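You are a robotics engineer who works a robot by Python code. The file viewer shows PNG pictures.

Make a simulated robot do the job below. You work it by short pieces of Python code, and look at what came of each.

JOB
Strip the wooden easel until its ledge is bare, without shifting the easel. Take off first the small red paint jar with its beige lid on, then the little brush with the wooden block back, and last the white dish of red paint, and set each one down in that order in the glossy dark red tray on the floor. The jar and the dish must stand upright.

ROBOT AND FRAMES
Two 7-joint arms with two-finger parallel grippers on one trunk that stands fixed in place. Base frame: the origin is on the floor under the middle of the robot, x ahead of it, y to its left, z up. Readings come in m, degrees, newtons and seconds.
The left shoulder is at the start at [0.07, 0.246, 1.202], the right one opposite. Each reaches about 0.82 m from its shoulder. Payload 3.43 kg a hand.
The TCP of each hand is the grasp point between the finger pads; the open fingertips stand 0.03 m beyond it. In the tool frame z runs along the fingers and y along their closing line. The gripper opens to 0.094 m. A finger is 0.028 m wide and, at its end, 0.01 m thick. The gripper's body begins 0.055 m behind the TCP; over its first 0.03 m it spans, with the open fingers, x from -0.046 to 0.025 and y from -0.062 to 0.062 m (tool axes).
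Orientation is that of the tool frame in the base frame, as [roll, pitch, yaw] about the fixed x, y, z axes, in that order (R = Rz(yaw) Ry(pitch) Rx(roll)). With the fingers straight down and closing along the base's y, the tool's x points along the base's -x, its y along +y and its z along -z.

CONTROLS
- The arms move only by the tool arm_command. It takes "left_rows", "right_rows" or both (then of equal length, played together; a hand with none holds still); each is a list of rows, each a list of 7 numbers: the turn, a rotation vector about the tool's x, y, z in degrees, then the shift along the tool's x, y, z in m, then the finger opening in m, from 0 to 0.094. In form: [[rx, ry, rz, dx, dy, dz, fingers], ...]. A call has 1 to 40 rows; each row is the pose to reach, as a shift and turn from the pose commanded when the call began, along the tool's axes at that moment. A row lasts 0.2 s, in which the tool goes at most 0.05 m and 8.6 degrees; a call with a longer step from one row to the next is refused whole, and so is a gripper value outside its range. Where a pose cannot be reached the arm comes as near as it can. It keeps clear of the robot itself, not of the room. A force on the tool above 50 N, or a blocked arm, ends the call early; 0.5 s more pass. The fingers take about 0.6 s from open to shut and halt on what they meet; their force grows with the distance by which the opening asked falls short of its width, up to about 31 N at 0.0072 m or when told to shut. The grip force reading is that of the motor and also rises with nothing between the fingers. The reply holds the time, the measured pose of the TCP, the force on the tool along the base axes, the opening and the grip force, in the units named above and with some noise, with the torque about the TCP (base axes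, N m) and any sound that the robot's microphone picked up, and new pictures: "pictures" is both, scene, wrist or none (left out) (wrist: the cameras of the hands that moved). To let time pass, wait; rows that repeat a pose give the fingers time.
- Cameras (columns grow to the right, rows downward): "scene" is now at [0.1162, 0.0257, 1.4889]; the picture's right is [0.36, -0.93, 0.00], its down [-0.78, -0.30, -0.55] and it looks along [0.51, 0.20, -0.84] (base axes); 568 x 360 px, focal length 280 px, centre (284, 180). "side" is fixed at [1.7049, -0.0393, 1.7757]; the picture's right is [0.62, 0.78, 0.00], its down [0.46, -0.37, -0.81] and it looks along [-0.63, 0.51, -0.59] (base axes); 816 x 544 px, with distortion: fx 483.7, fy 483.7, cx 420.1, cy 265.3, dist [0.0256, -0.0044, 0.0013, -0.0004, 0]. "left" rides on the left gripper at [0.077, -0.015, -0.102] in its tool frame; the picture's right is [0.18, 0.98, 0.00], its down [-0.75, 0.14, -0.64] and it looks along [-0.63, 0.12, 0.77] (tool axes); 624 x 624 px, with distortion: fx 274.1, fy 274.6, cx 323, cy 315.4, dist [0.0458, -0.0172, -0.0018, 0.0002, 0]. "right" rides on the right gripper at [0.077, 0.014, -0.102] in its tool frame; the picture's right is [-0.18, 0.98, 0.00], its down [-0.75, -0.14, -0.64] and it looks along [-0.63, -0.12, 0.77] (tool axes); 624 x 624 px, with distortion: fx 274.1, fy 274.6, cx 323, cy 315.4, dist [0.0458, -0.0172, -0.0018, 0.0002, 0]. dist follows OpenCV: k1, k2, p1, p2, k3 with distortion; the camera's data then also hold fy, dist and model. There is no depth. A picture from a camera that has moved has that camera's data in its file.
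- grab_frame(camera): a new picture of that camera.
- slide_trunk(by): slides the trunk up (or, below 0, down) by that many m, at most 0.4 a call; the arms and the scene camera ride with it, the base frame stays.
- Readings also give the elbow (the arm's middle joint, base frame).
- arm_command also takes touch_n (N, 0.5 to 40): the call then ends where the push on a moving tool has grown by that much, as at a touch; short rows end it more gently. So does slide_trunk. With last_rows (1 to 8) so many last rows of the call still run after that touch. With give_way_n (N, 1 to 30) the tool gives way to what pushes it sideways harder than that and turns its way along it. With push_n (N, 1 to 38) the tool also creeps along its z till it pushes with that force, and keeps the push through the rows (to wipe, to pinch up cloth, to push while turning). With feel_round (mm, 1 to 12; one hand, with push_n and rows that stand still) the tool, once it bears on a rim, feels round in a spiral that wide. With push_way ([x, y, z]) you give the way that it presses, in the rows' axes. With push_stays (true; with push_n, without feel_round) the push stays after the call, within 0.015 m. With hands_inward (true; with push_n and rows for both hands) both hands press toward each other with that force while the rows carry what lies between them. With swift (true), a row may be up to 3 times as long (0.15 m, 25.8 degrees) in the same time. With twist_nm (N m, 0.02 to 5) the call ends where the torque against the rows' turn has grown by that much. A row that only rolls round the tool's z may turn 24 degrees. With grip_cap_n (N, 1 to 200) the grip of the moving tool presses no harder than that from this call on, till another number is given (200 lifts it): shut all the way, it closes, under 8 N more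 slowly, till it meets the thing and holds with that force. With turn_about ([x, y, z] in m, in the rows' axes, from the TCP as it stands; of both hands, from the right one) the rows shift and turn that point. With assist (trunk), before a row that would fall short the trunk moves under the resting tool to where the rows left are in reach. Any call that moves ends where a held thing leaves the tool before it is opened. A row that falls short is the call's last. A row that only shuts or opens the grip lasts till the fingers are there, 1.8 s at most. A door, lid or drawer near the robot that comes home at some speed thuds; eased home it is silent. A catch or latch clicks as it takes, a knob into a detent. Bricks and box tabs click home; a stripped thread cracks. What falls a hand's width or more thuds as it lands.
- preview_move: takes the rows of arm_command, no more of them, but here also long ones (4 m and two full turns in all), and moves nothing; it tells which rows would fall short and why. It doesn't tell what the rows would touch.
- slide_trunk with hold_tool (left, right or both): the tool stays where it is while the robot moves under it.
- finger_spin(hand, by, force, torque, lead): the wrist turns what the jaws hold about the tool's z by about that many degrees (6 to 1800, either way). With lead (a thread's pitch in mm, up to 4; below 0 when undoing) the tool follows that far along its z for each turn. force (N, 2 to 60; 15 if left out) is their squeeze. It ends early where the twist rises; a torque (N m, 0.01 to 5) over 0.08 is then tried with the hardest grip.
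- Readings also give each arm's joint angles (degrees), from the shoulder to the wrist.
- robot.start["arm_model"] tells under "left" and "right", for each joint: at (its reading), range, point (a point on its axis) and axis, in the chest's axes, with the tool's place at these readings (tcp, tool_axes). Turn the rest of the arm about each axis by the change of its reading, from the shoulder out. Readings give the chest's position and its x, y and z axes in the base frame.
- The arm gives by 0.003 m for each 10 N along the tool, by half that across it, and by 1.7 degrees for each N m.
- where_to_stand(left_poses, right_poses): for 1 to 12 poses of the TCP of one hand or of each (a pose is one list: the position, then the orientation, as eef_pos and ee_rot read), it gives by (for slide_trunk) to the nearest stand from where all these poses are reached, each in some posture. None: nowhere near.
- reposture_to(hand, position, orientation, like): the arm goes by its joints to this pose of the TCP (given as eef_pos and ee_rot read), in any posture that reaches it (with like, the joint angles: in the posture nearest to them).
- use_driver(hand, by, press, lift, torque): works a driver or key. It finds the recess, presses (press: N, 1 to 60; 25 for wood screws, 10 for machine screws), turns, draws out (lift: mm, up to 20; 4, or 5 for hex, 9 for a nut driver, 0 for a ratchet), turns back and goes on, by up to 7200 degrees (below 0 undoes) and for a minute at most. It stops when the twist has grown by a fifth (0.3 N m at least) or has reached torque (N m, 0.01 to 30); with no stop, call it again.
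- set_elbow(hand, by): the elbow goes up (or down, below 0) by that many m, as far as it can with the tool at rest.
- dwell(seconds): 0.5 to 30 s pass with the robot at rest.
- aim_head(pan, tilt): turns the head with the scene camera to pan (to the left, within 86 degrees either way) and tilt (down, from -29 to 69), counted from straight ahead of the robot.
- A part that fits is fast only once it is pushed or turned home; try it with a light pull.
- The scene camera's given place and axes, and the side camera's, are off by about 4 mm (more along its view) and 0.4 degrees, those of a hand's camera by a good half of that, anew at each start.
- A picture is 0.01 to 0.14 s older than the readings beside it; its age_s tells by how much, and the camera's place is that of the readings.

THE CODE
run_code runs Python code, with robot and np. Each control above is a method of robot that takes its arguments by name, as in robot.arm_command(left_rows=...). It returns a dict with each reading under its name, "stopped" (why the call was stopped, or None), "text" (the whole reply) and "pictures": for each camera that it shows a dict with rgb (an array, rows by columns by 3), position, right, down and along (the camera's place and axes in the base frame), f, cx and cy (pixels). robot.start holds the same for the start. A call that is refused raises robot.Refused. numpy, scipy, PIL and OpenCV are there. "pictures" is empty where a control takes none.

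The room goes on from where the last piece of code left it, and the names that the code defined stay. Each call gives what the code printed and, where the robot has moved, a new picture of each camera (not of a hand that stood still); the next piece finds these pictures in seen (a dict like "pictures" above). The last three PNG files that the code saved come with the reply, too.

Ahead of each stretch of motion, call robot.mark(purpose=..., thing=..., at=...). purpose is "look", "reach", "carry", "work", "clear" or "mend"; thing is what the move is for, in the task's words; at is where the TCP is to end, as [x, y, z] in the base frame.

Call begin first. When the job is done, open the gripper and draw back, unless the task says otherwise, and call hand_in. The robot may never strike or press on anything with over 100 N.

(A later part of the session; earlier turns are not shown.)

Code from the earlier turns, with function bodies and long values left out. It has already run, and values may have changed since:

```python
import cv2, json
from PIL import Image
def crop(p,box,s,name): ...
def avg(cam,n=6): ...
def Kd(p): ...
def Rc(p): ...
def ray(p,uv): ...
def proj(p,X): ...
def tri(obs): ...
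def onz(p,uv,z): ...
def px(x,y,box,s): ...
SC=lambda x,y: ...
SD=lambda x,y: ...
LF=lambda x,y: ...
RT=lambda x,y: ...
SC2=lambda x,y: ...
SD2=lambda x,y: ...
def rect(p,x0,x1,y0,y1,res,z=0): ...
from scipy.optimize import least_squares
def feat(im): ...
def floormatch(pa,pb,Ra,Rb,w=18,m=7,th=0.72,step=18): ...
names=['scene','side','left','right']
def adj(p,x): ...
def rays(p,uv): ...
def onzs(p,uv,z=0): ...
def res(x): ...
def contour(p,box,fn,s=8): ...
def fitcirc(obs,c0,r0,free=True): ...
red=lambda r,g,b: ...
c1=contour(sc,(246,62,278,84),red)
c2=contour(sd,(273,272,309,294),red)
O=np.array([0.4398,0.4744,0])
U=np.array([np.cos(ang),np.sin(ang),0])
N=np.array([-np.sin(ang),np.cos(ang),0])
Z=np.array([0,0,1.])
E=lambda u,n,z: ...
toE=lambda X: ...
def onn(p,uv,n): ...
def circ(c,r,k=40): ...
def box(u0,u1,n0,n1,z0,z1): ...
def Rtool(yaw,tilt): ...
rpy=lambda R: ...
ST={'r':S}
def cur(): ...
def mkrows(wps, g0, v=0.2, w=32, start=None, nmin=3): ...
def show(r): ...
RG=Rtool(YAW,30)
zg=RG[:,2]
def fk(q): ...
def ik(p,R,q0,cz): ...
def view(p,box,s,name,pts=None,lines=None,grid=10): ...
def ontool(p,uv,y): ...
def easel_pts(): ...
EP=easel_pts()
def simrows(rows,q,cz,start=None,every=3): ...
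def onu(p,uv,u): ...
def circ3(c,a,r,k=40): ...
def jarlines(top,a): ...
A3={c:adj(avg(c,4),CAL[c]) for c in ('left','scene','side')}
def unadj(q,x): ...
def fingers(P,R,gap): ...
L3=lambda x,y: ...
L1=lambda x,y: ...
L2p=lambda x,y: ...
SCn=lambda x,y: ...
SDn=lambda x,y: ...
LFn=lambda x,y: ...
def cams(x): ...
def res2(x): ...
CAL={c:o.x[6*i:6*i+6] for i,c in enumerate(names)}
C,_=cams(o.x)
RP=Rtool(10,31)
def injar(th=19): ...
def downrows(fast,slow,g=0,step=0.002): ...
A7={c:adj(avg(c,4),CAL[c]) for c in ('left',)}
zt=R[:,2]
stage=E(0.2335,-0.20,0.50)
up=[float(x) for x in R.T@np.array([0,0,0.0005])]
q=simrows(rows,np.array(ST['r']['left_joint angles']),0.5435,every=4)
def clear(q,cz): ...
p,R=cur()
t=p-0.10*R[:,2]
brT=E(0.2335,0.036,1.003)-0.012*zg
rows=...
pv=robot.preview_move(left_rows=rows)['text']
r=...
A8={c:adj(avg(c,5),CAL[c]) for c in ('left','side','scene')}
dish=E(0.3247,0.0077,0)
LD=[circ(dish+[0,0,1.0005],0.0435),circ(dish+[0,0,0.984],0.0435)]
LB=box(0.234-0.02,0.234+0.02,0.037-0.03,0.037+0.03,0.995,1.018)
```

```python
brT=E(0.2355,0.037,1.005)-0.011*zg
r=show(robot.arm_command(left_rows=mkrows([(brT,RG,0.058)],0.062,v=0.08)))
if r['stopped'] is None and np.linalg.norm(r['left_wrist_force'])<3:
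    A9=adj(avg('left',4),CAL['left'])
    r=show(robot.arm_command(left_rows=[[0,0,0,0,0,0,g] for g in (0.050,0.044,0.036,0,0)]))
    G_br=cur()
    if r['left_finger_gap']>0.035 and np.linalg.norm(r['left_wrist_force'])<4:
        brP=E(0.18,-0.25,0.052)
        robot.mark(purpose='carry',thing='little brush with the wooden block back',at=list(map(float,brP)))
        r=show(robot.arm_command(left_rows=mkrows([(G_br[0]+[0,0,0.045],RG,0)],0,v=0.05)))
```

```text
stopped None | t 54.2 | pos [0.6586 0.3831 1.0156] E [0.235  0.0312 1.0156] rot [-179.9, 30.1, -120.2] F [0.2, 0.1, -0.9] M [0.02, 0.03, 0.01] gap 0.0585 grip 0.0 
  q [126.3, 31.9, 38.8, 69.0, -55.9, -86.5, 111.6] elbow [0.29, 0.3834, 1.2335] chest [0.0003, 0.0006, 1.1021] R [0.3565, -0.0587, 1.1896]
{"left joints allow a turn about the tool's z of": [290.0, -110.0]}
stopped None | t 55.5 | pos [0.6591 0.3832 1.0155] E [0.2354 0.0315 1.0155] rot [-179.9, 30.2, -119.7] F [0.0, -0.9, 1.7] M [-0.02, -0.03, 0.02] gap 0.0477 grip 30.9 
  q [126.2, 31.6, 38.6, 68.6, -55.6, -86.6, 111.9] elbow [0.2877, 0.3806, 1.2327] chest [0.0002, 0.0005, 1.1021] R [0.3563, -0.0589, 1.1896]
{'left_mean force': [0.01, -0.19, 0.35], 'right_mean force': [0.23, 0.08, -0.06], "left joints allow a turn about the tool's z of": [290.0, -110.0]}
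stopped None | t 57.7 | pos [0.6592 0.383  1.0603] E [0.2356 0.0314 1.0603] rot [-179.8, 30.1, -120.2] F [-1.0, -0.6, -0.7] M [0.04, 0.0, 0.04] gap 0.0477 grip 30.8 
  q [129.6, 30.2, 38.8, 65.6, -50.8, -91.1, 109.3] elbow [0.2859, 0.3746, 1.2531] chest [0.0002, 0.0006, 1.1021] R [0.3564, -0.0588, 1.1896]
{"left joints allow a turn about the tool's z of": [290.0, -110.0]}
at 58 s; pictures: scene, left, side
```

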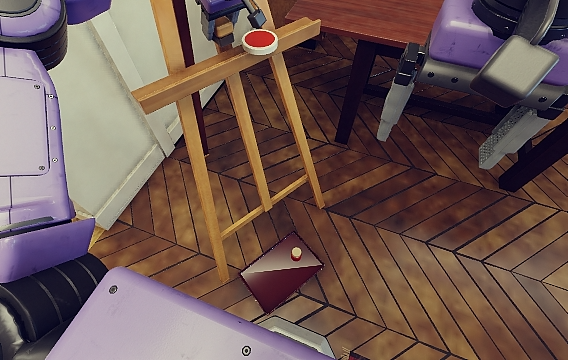

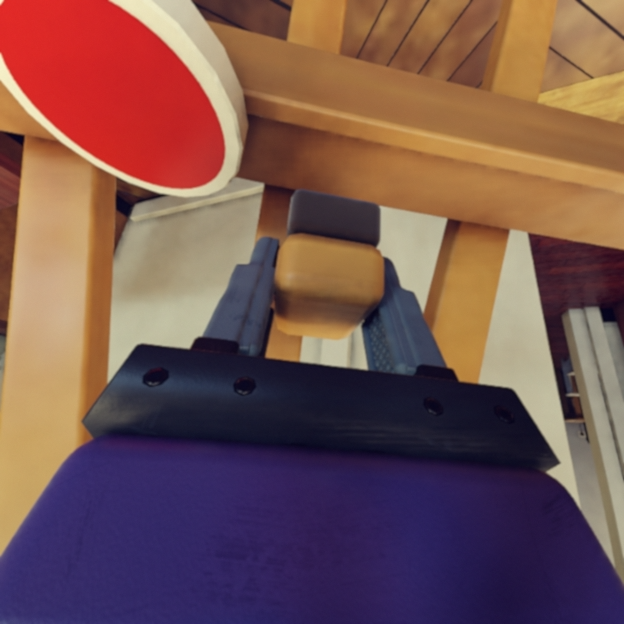

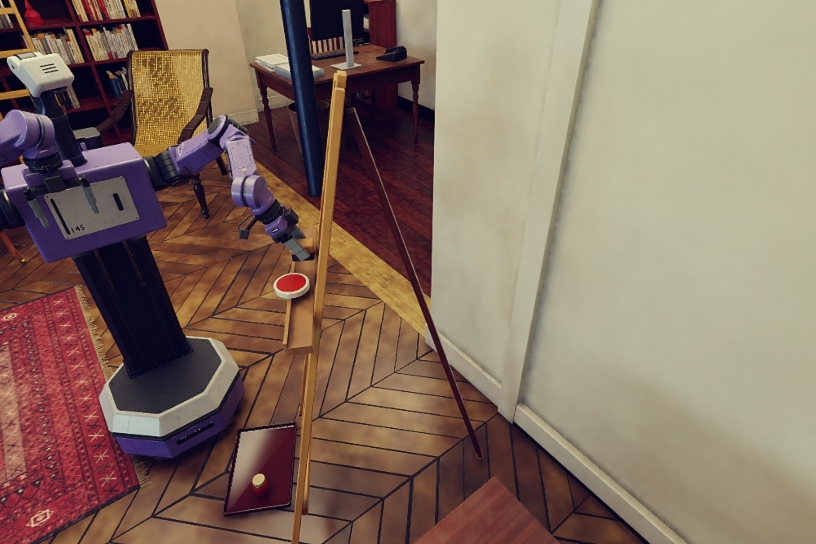

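```python
A10={c:adj(avg(c,6),CAL[c]) for c in names}
view(A9,(0,0,624,400),2,'a.png',grid=20)
view(A10['left'],(0,0,450,360),3,'b.png',grid=20)
view(A10['right'],(530,330,624,410),12,'c.png',lines=LD)
red2=lambda r,g,b:(r>150)&(r>2.0*g)&(g<125)&(g<1.35*b+12)
def inner(c,p,m=3): 
    h,w=p['rgb'].shape[:2]; return c[(c[:,0]>m)&(c[:,1]>m)&(c[:,0]<w-1-m)&(c[:,1]<h-1-m)]
obs=[]
for p,b in ((A8['left'],(60,70,250,225)),(A10['left'],(0,0,240,200)),(C['l2'],(10,240,140,300))):
    c=inner(contour(p,b,red2,4),p); obs.append((p,c[::max(1,len(c)//150)]))
obs+= [(C['scene'],c1[::8]),(C['side'],c2[::8])]
x,sdv=fitcirc(obs,[0.724,0.319,1.0],0.036); print(toE(x[:3]),x[3:],sdv)
x,sdv=fitcirc(obs[:3],[0.724,0.319,1.0],0.036); print(toE(x[:3]),x[3:],sdv)
for p,c in obs:
    X=np.array([toE(k) for k in onzs(p,c,x[2])]); o=least_squares(lambda v:np.hypot(X[:,0]-v[0],X[:,1]-v[1])-v[2],[0.325,0.007,0.036]); print(o.x,np.std(o.fun))
```

```text
[0.3252 0.0072 1.001 ] [0.0369 0.0183 0.0095] 0.0012537304458468284
[0.3256 0.0071 1.0009] [0.0378 0.0293 0.0084] 0.0010224617046346988
[0.3263 0.0079 0.0375] 0.00014163819186460764
[0.3245 0.0062 0.0371] 8.908391777957414e-05
[0.3259 0.0063 0.0349] 0.0007441331647555954
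[0.3247 0.0078 0.0353] 0.001161009927305456
[0.325  0.0079 0.0364] 0.0003791778282938562
at 58 s; pictures: a.png, b.png, c.png
```

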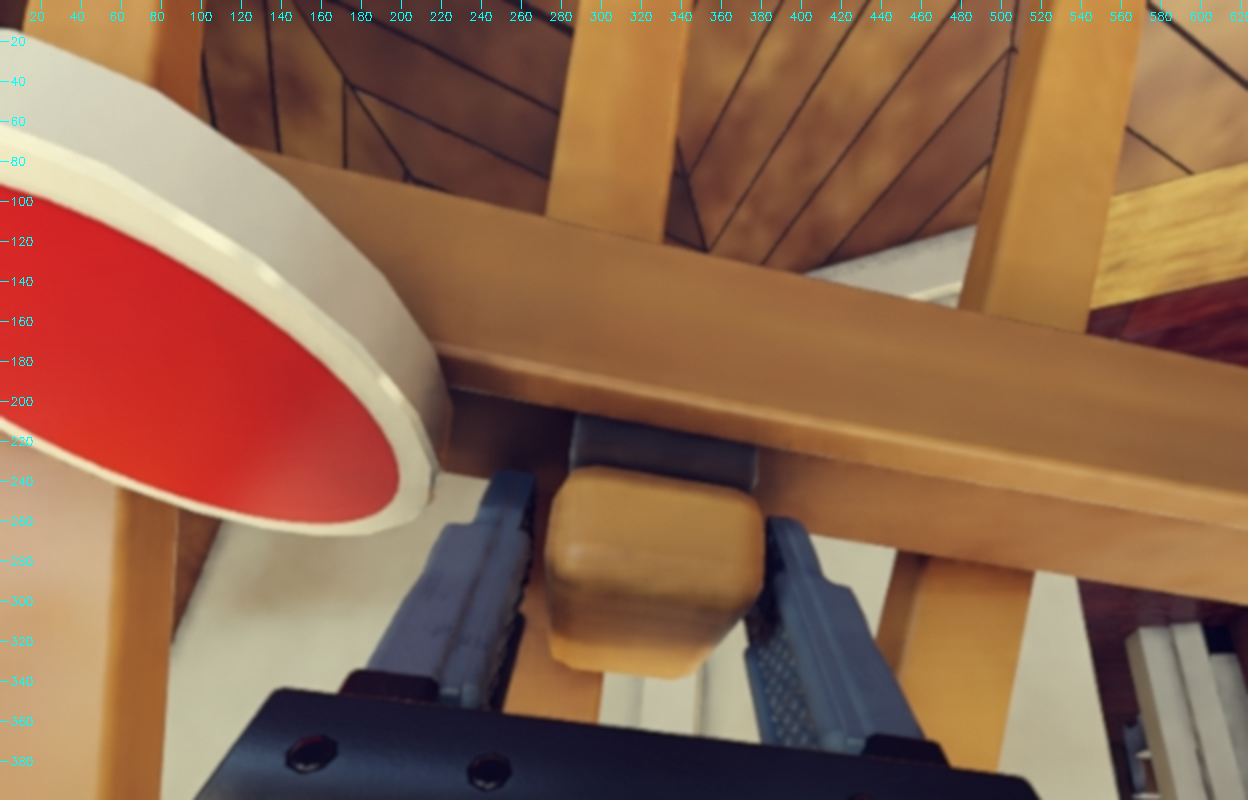

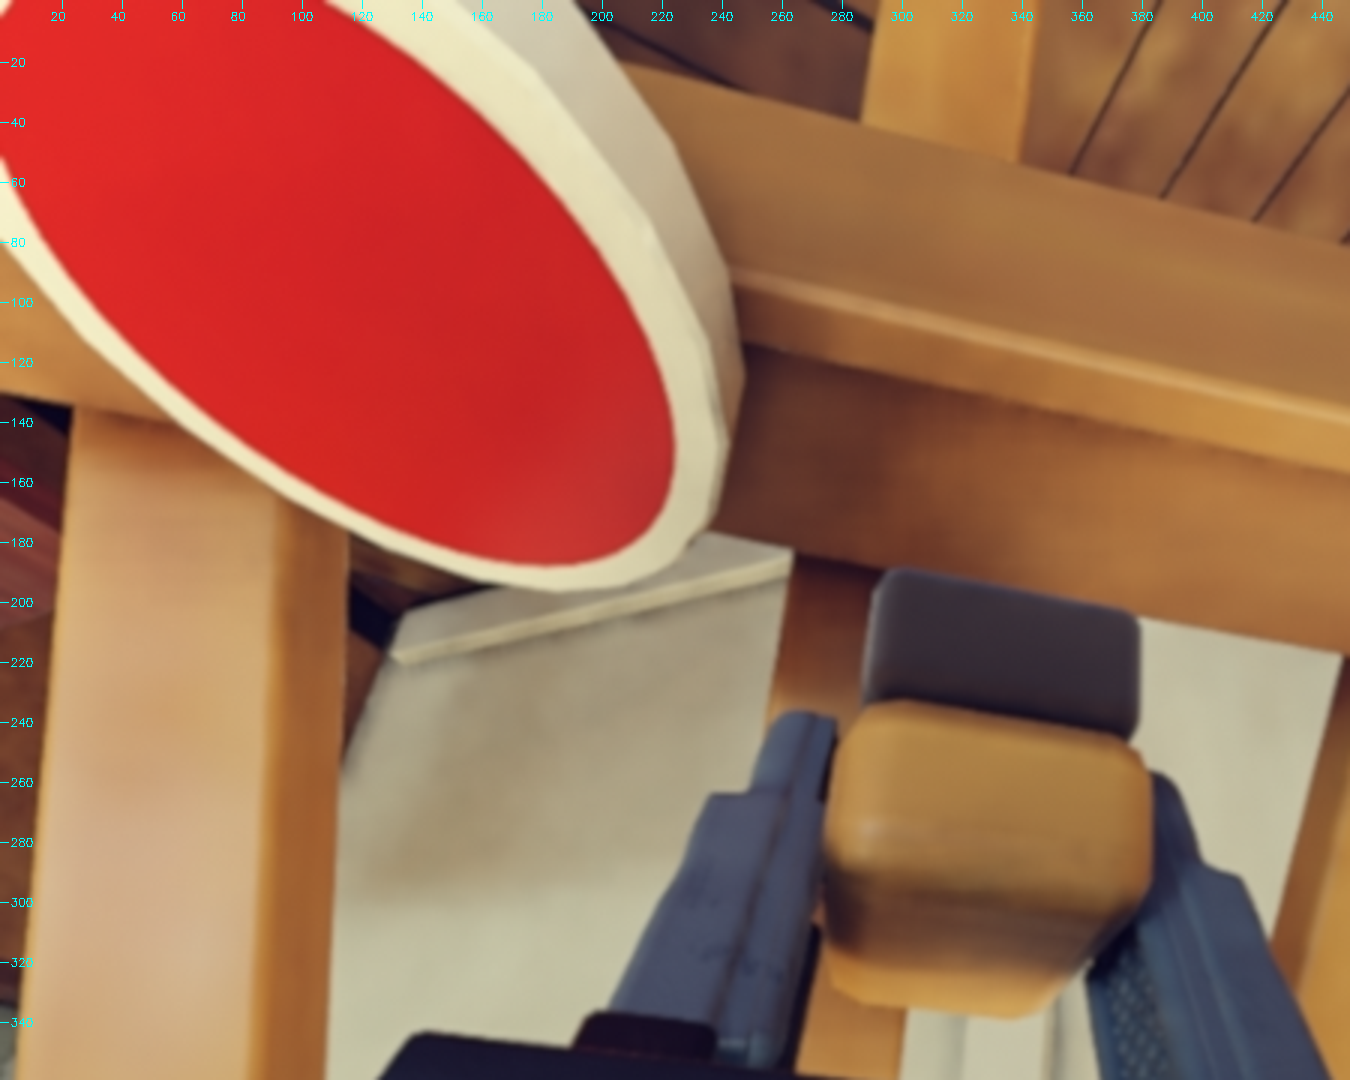

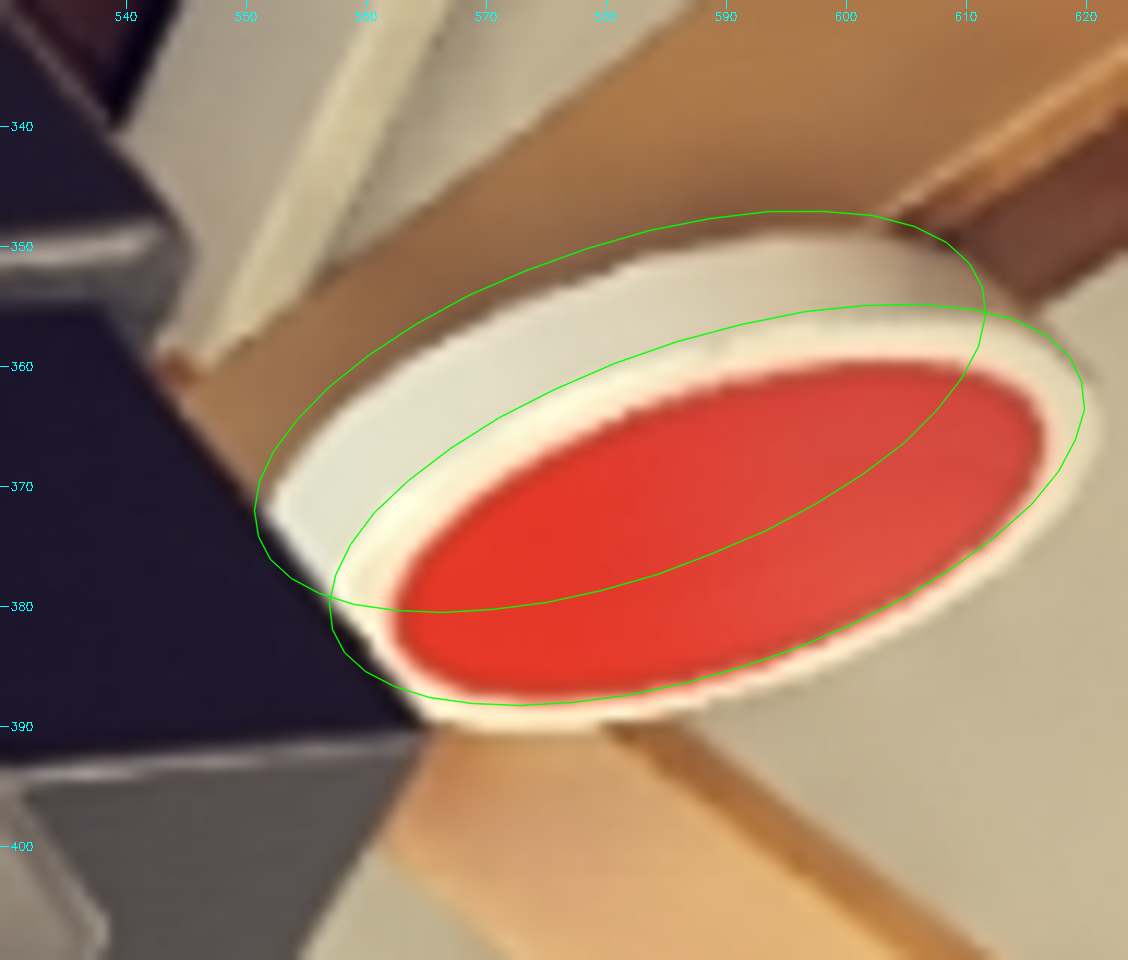

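```python
def rectE(p,uc,nc,z,half=0.06,res=0.0002,circles=(0.037,0.044)):
    a=np.arange(-half,half,res); Uu,Nn=np.meshgrid(uc+a,nc-a); P=O+Uu.reshape(-1,1)*U+Nn.reshape(-1,1)*N+z*Z
    uv=proj(p,P).astype(np.float32); im=cv2.remap(p['rgb'],uv[:,0].reshape(Uu.shape),uv[:,1].reshape(Uu.shape),cv2.INTER_CUBIC)
    c=int(round(half/res))
    for r_ in circles:
        for t in np.linspace(0,2*np.pi,72,endpoint=False): cv2.circle(im,(int(round(c+r_/res*np.cos(t))),int(round(c+r_/res*np.sin(t)))),1,(0,160,0),-1)
    return im
ims=[]
for (p,c),z in zip([obs[0],obs[1],obs[3],obs[4]],[1.0015]*4):
    X=np.array([toE(k) for k in onzs(p,c,z)]); o=least_squares(lambda v:np.hypot(X[:,0]-v[0],X[:,1]-v[1])-v[2],[0.325,0.007,0.036]); print(o.x)
    ims.append(rectE(p,o.x[0],o.x[1],z-0.0007))
Image.fromarray(np.vstack([np.hstack(ims[:2]),np.hstack(ims[2:])])).save('a.png')
c9=inner(contour(A9,(0,80,210,270),red2,4),A9)[::10]
for z in (1.0,1.001,1.002,1.003):
    print(z)
    for p,c in (obs[0],obs[1],(A9,c9)):
        X=np.array([toE(k) for k in onzs(p,c,z)]); o=least_squares(lambda v:np.hypot(X[:,0]-v[0],X[:,1]-v[1])-v[2],[0.325,0.007,0.036]); print('   ',o.x,np.std(o.fun).round(5))
```

```text
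[0.3259 0.0073 0.0373]
[0.3241 0.0057 0.0369]
[0.3243 0.0071 0.0352]
[0.3258 0.0081 0.0364]
1.0
    [0.3269 0.0089 0.0377] 0.00014
    [0.3251 0.007  0.0374] 9e-05
    [0.3254 0.0081 0.0375] 0.00014
1.001
    [0.3262 0.0078 0.0374] 0.00014
    [0.3244 0.0061 0.0371] 9e-05
    [0.3242 0.0067 0.0369] 0.00014
1.002
    [0.3256 0.0068 0.0371] 0.00014
    [0.3237 0.0053 0.0367] 9e-05
    [0.3229 0.0052 0.0363] 0.00014
1.003
    [0.325  0.0057 0.0368] 0.00014
    [0.323  0.0044 0.0364] 9e-05
    [0.3217 0.0037 0.0357] 0.00014
at 58 s; pictures: a.png
```

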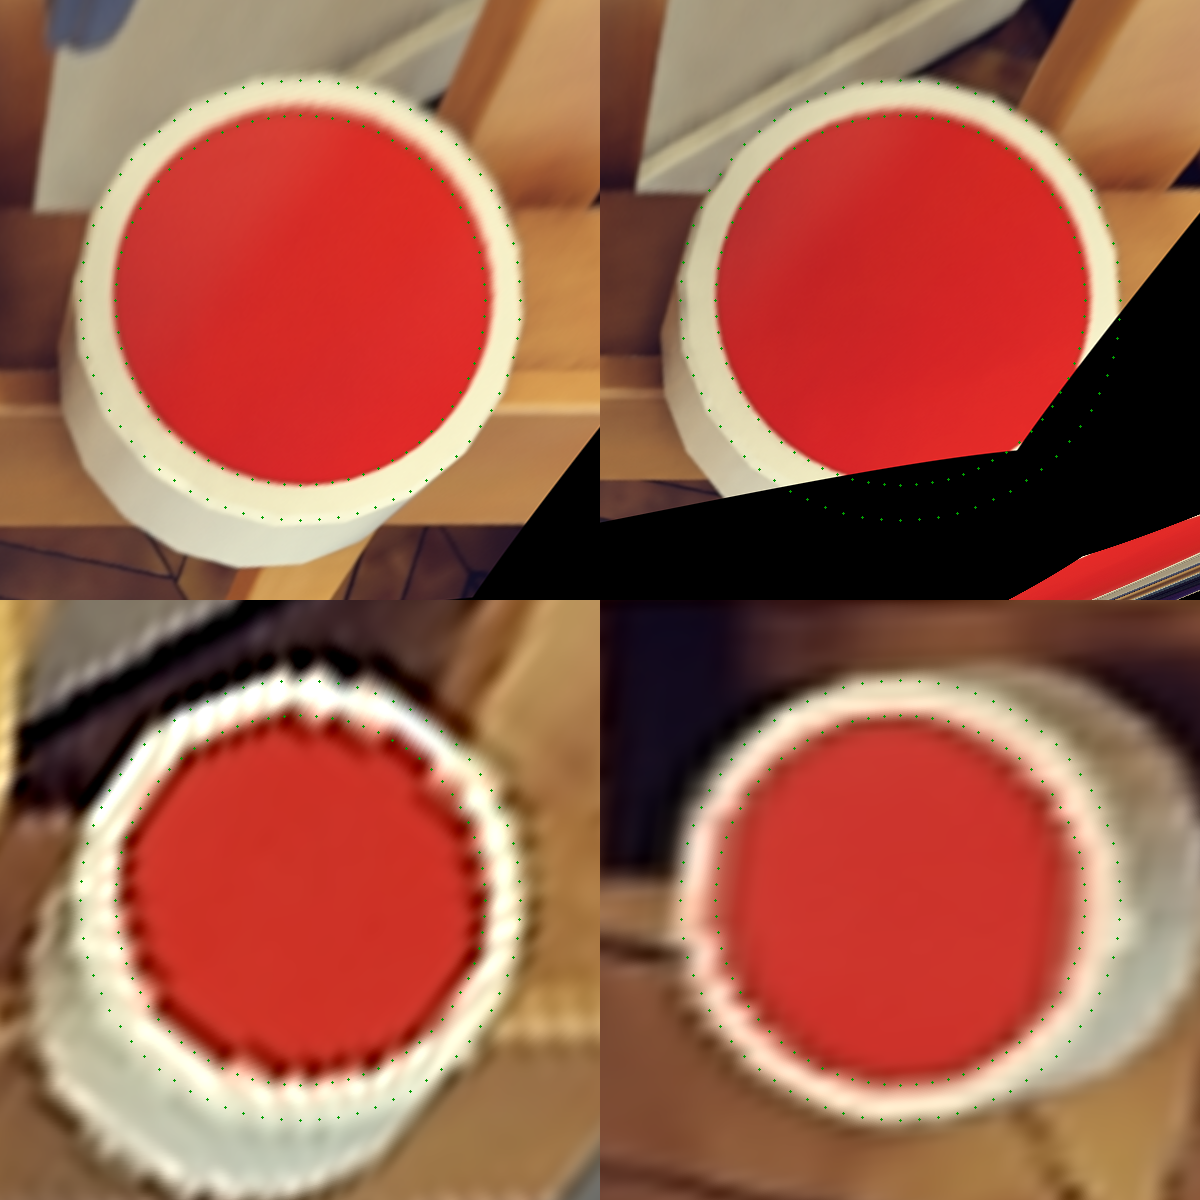

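```python
p,R=cur(); off=p-G_br[0]
def bx(w,du=0): return [[np.array(k)+off for k in l] for l in box(0.2354+du-w/2,0.2354+du+w/2,0.008,0.068,0.996,1.019)]
view(A10['left'],(230,180,430,360),6,'a.png',lines=fingers(p,R,0.0477)[::2],grid=20)
im1=rectE(A3['left'],0.235,0.038,1.014,circles=()); im2=rectE(A8['left'],0.235,0.038,1.014,circles=()); im3=rectE(C['scene'],0.235,0.038,1.014,circles=()); im4=rectE(A9,0.235,0.038,1.014,circles=())
for im in (im1,im2,im3,im4):
    for k in (-0.024,0.024): cv2.line(im,(int(300+k/0.0002),0),(int(300+k/0.0002),599),(0,255,0),1)
Image.fromarray(np.vstack([np.hstack([im1,im2]),np.hstack([im3,im4])])).save('b.png')
view(A10['scene'],(195,0,285,70),12,'c.png')
```

```text
at 58 s; pictures: a.png, b.png, c.png
```

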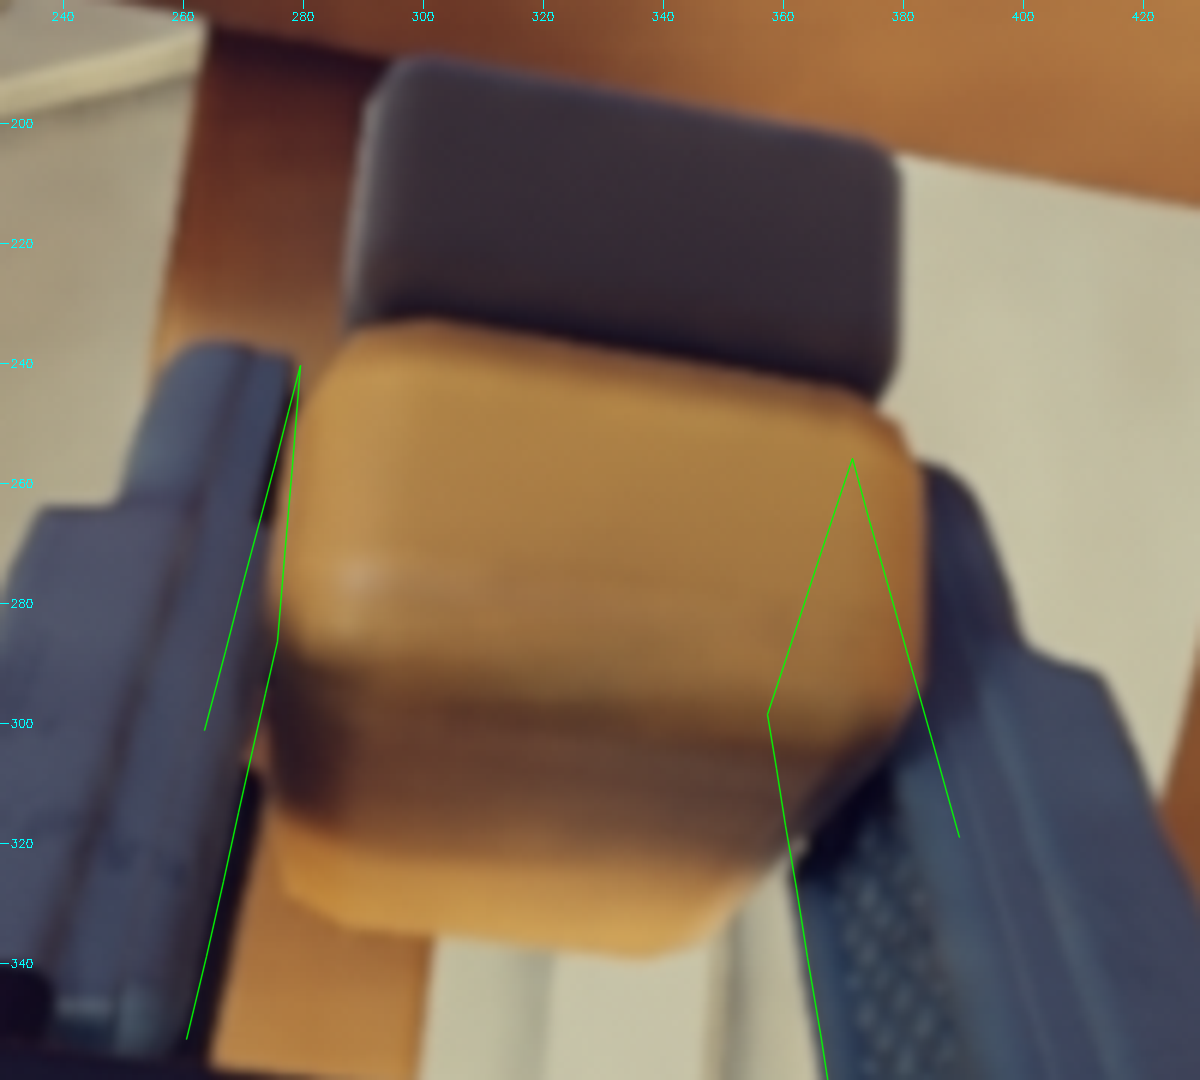

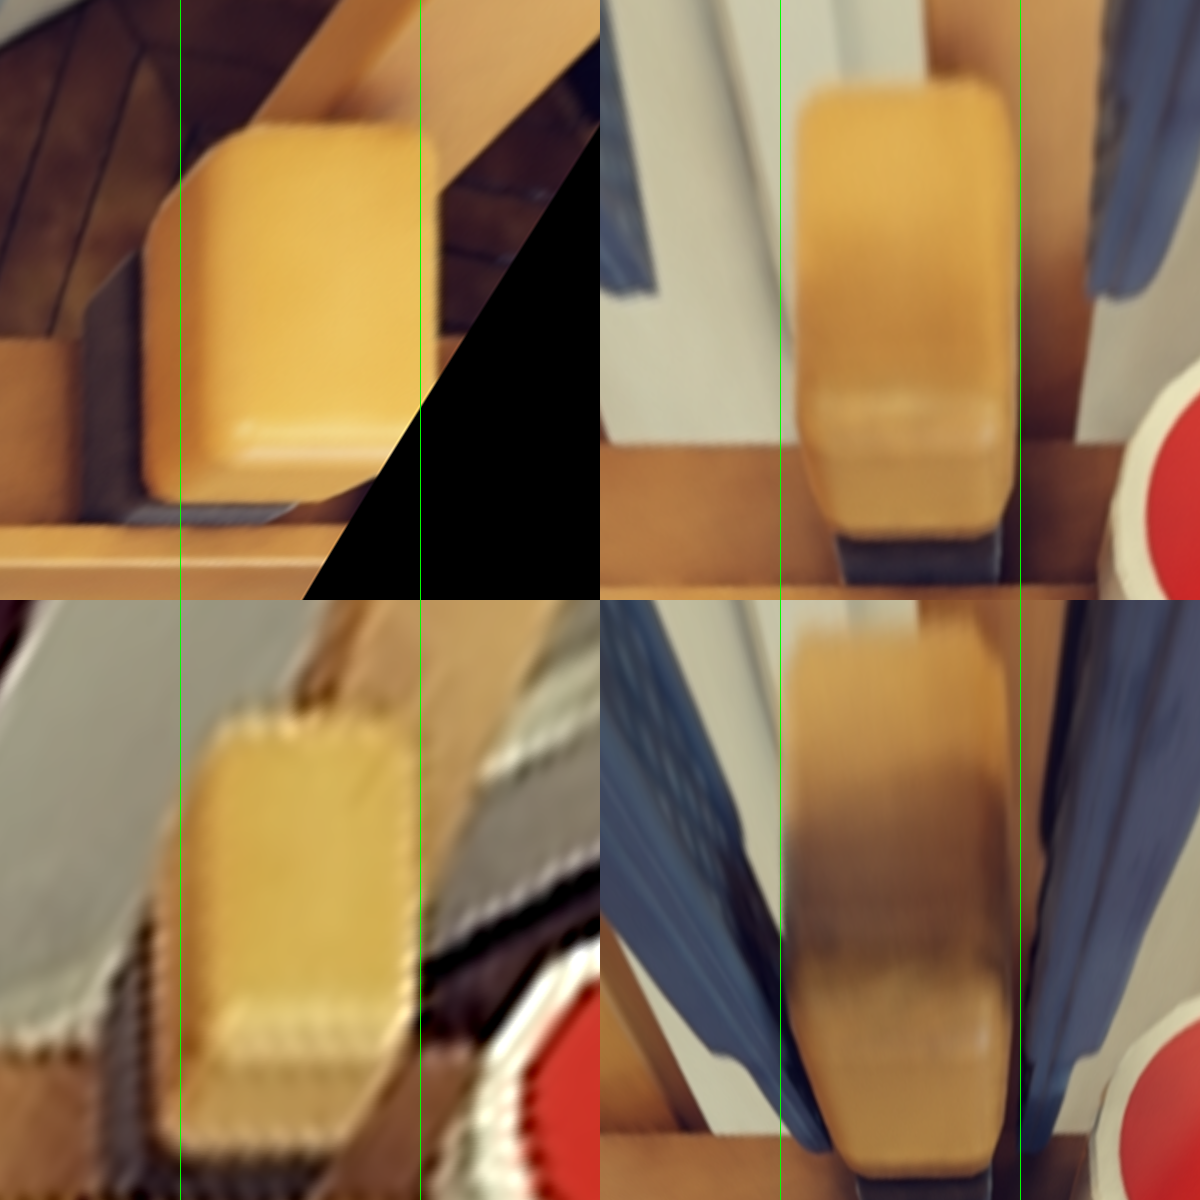

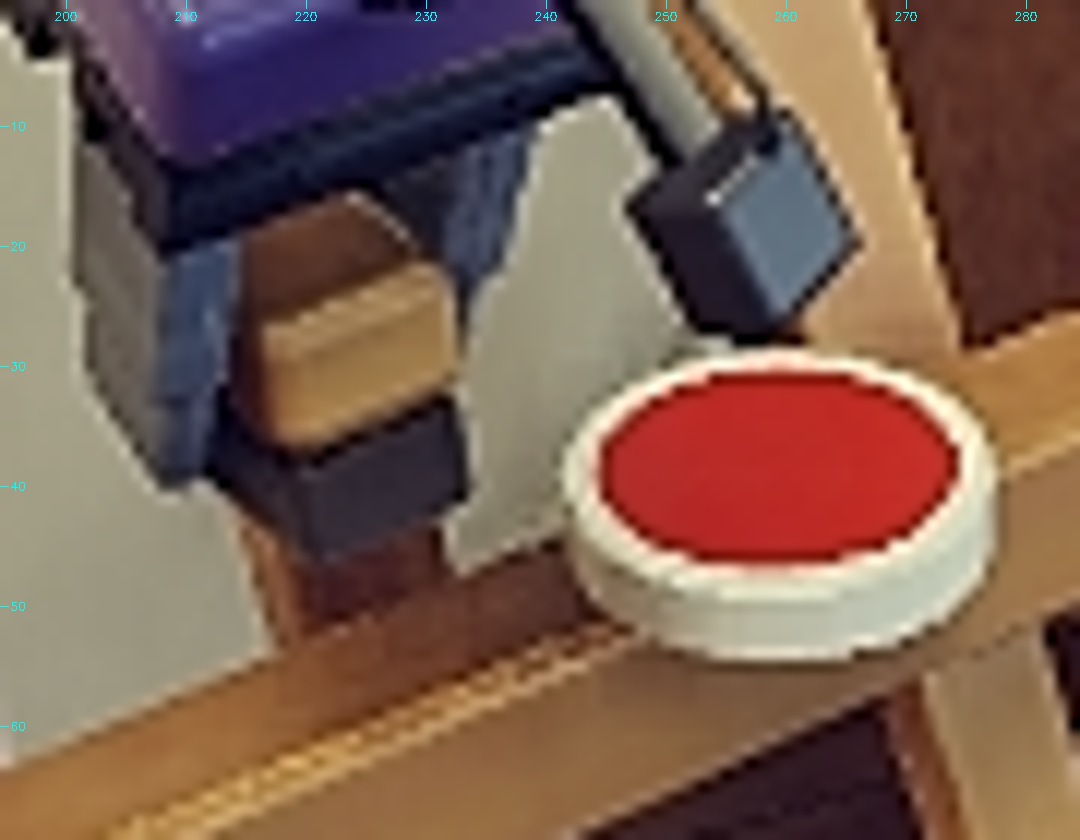

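```python
print('brush bottom',[ (onn(A10['left'],px(640,104,(230,180),6),n)-[0,0,off[2]]) for n in (0.009,0.011,0.013)])
print('brush top back',[ (onn(A10['left'],px(520,947,(230,180),6),n)-[0,0,off[2]]) for n in (0.062,0.065)])
# lip and ledge lines from close views: planes through camera
def line_nz(obs):
    A=[];b=[]
    for p,uv in obs:
        o,v=ray(p,uv); oe=toE(o); d=np.array([v@N,v[2]]); d/=np.linalg.norm(d); m=np.array([-d[1],d[0]]); A.append(m); b.append(m@oe[1:])
    x,res_,_,_=np.linalg.lstsq(np.array(A),np.array(b),rcond=None); return x,np.array(A)@x-b
print('lip back',line_nz([(A9,px(520,402,(0,0),2)),(A10['left'],px(850,365,(0,0),3)),(A8['left'],px(830,320,(0,60),3)),(C['side'],SD(217,690)[1])]))
print('ledge back',line_nz([(A9,px(470,476,(0,0),2)),(A10['left'],px(760,543,(0,0),3)),(A8['left'],px(775,433,(0,60),3)),(C['scene'],SC(720,268)[1]),(C['side'],SD(366,900)[1])]))
# dish silhouette
def sil(p,b):
    return inner(contour(p,b,lambda r,g,b:((b>0.62*r)&(r>135))|red2(r,g,b)|((r>215)&(g<1.3*b)),3),p)
for rr_,zb in ((0.0447,0.984),):
    for k,(p,c,b,s) in enumerate(((A9,c9,(0,0,260,280),4),(A8['left'],obs[0][1],(45,30,270,230),5))):
        X=np.array([toE(k_) for k_ in onzs(p,c,1.0)]); o=least_squares(lambda v:np.hypot(X[:,0]-v[0],X[:,1]-v[1])-v[2],[0.325,0.007,0.036]).x
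        view(p,b,s,'ab'[k]+'.png',lines=[circ(E(o[0],o[1],0.999),rr_,80),circ(E(o[0],o[1],zb),rr_,80)]+box(0.001,0.526,-0.001,0.008,0.9455,0.9835),grid=20)
```

```text
brush bottom [array([0.2366, 0.009 , 0.9732]), array([0.2363, 0.011 , 0.9713]), array([0.2361, 0.013 , 0.9694])]
brush top back [array([0.2333, 0.062 , 1.0221]), array([0.233 , 0.065 , 1.0213])]
lip back (array([0.0087, 0.9835]), array([-0.0001,  0.0011, -0.0009, -0.0002]))
ledge back (array([0.0627, 0.9678]), array([-0.    ,  0.0005, -0.0007,  0.0003, -0.    ]))
at 58 s; pictures: a.png, b.png
```

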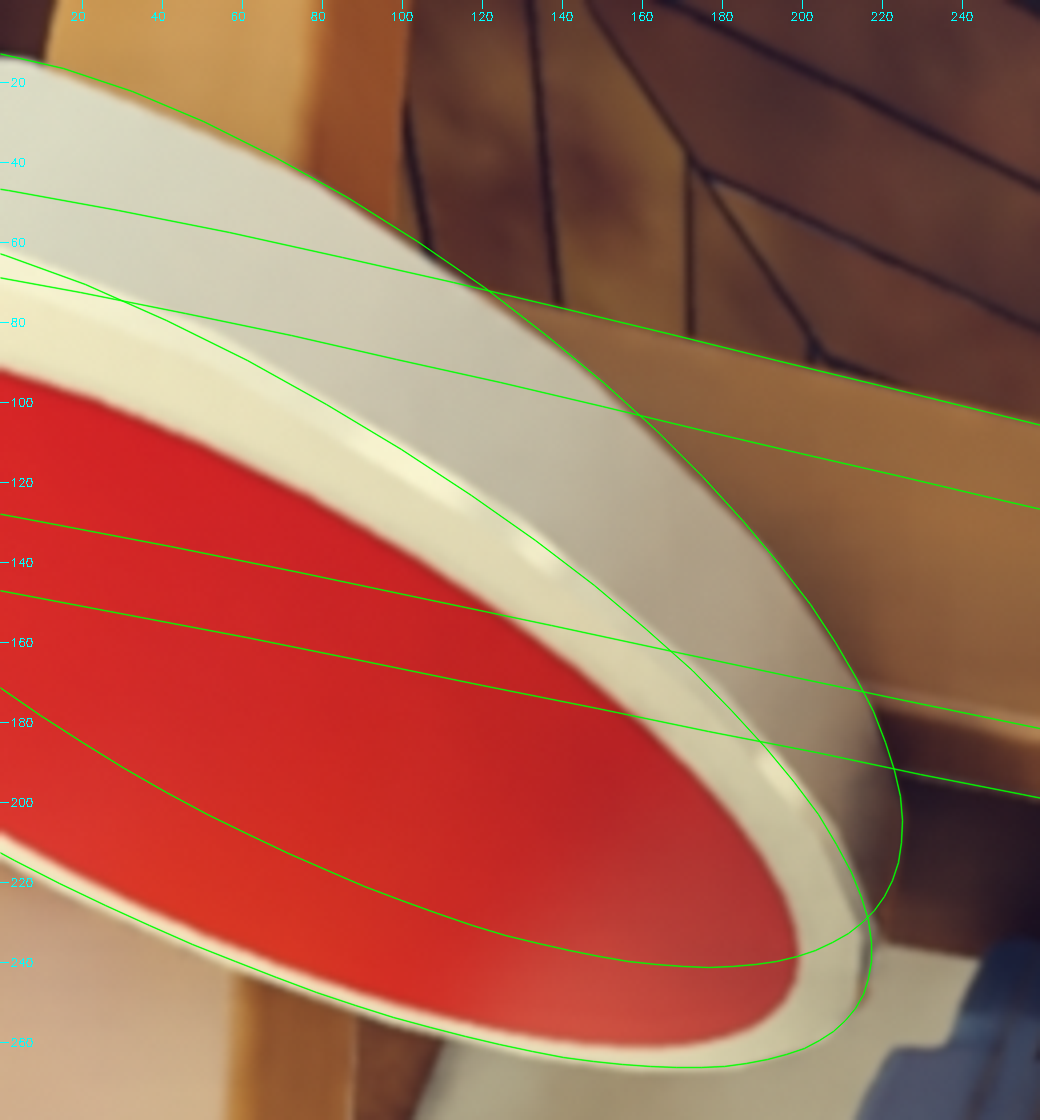

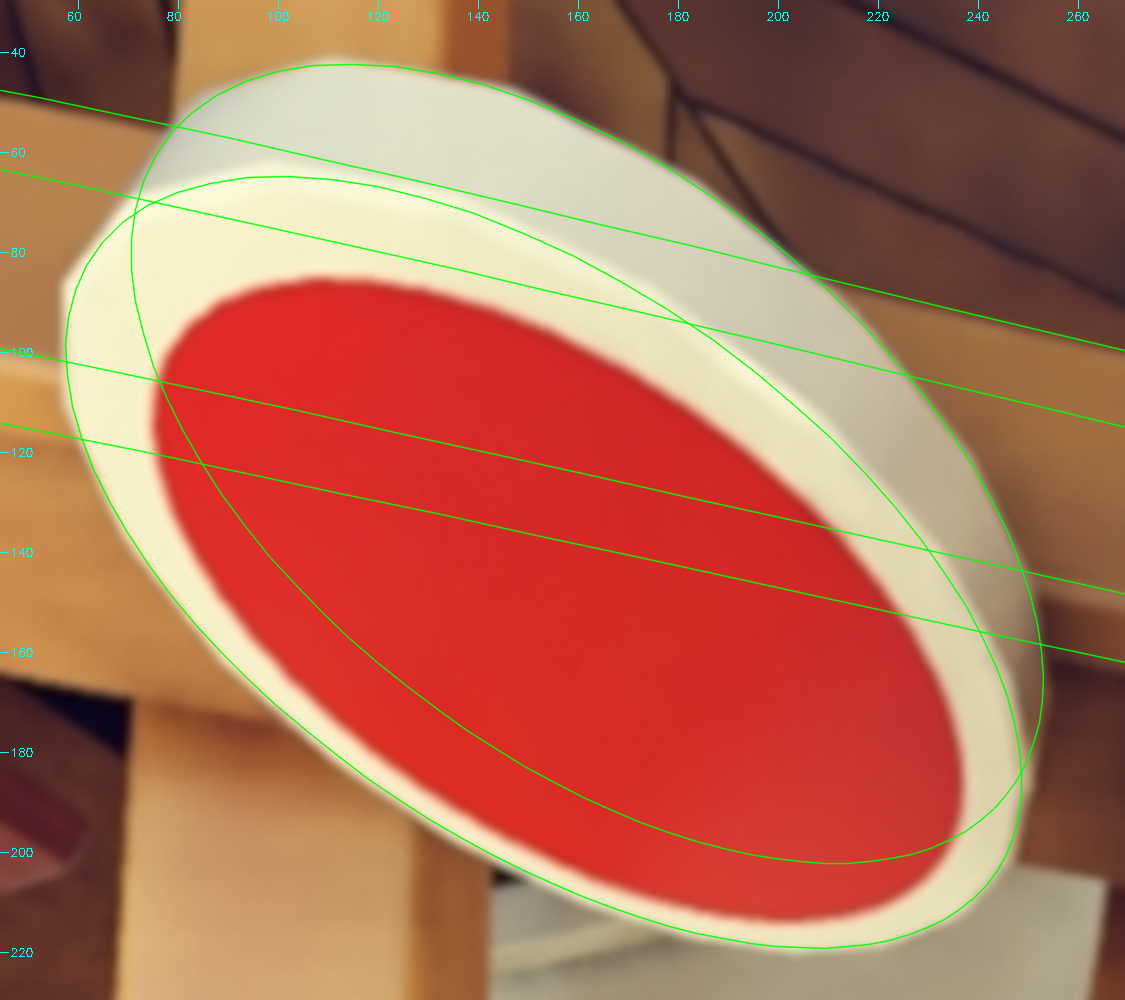

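```python
RPb=Rtool(10,30); brP=E(0.182,-0.24,0.0525)
robot.mark(purpose='carry',thing='little brush with the wooden block back',at=list(map(float,brP)))
wps=[(E(0.230,-0.04,1.075),Rtool(58,30),0),(E(0.215,-0.13,1.05),Rtool(50,30),0),(E(0.195,-0.21,0.85),Rtool(28,30),0),(brP+[0,0,0.44+0.04],RPb,0)]
rows=mkrows(wps,0,v=0.17,w=22); pv=robot.preview_move(left_rows=rows)['text']; print(len(rows),pv)
pv2=robot.preview_move(left_rows=mkrows(wps+[(brP+[0,0,0.44-0.015],RPb,0)],0))['text']; print(pv2)
pv3=robot.preview_move(left_rows=mkrows(wps+[(brP+[0,0,0.40-0.015],RPb,0)],0))['text']; print(pv3)
dz=0.40 if pv3.startswith('every') else 0.44
wps[-1]=(brP+[0,0,dz+0.04],RPb,0); rows=mkrows(wps,0,v=0.17,w=22)
if pv2.startswith('every'):
    r=show(robot.arm_command(left_rows=rows))
    q=np.array(r['left_joint angles'])
    for cz in (1.1,1.0,0.9,0.8,0.7): print(cz,clear(q,cz))
```

```text
23 every row is in reach
every row is in reach
every row is in reach
stopped None | t 63.1 | pos [0.4719 0.1754 0.4925] E [ 0.1781 -0.2423  0.4925] rot [-179.9, 29.9, -170.3] F [0.0, 0.7, -0.6] M [0.05, -0.01, 0.0] gap 0.0477 grip 30.6 
  q [66.0, 12.0, 32.9, 69.5, -144.4, -44.1, 146.4] elbow [0.3208, 0.2926, 0.9636] chest [0.0011, -0.0, 1.1005] R [0.3565, -0.0588, 1.1896]
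{"left joints allow a turn about the tool's z of": [130.0, -80.0]}
1.1 ('easel 0.219 righthand 0.336', array([0.32, 0.29, 0.96]))
1.0 ('easel 0.235 righthand 0.336', array([0.32, 0.29, 0.86]))
0.9 ('easel 0.250 righthand 0.336', array([0.32, 0.29, 0.76]))
0.8 ('easel 0.227 righthand 0.336', array([0.32, 0.29, 0.66]))
0.7 ('easel 0.205 righthand 0.336', array([0.32, 0.29, 0.56]))
at 63 s; pictures: scene, left, side
```

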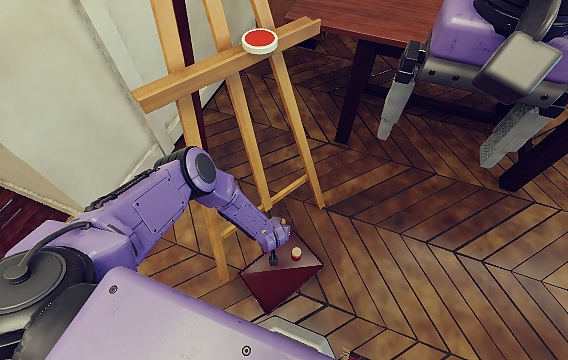

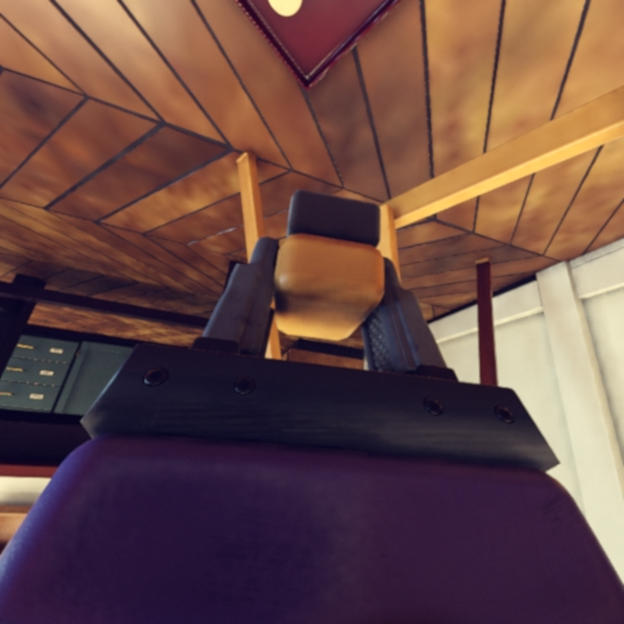

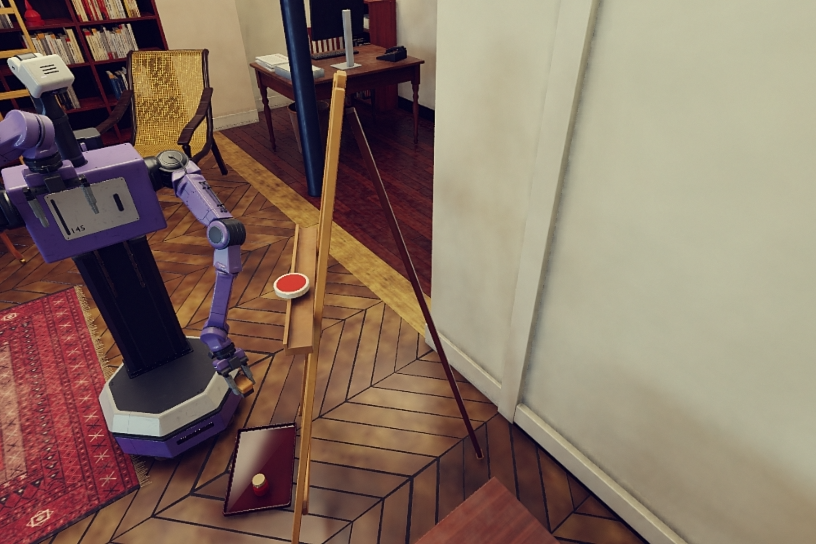

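```python
r=show(robot.slide_trunk(by=-0.40))
if r['stopped'] is None:
    r=show(robot.arm_command(left_rows=downrows(0.03,0.022),touch_n=3))
```

```text
stopped None | t 68.5 | pos [0.473  0.1765 0.0953] E [ 0.1785 -0.2408  0.0953] rot [-179.9, 29.9, -170.3] F [-1.2, 0.4, -1.0] M [-0.02, 0.0, -0.02] gap 0.0477 grip 30.4 
  q [65.7, 11.7, 32.7, 68.8, -144.4, -43.7, 146.4] elbow [0.3229, 0.2885, 0.5628] chest [0.0009, 0.0007, 0.7028] R [0.3552, -0.0575, 0.7901]
stopped stopped in row 16 (left hand): the force on the tool changed by as much as was asked; the commanded pose now lies on the row's line, as far along as the tool got | t 72.2 | pos [0.4729 0.1765 0.0473] E [ 0.1785 -0.2408  0.0473] rot [179.8, 30.1, -170.3] F [-0.3, 0.8, 0.8] M [0.03, -0.07, 0.03] gap 0.0477 grip 30.7 
  q [56.0, 6.5, 32.0, 52.2, -145.5, -36.5, 144.0] elbow [0.2955, 0.2658, 0.5219] chest [0.0009, 0.0007, 0.7027] R [0.3569, -0.0583, 0.7907]
{"left joints allow a turn about the tool's z of": [130.0, -70.0], 'stopped in row 16 (left hand)': "the force on the tool changed by as much as was asked; the commanded pose now lies on the row's line, as far along as the tool got"}
at 72 s; pictures: scene, right, left, side
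```

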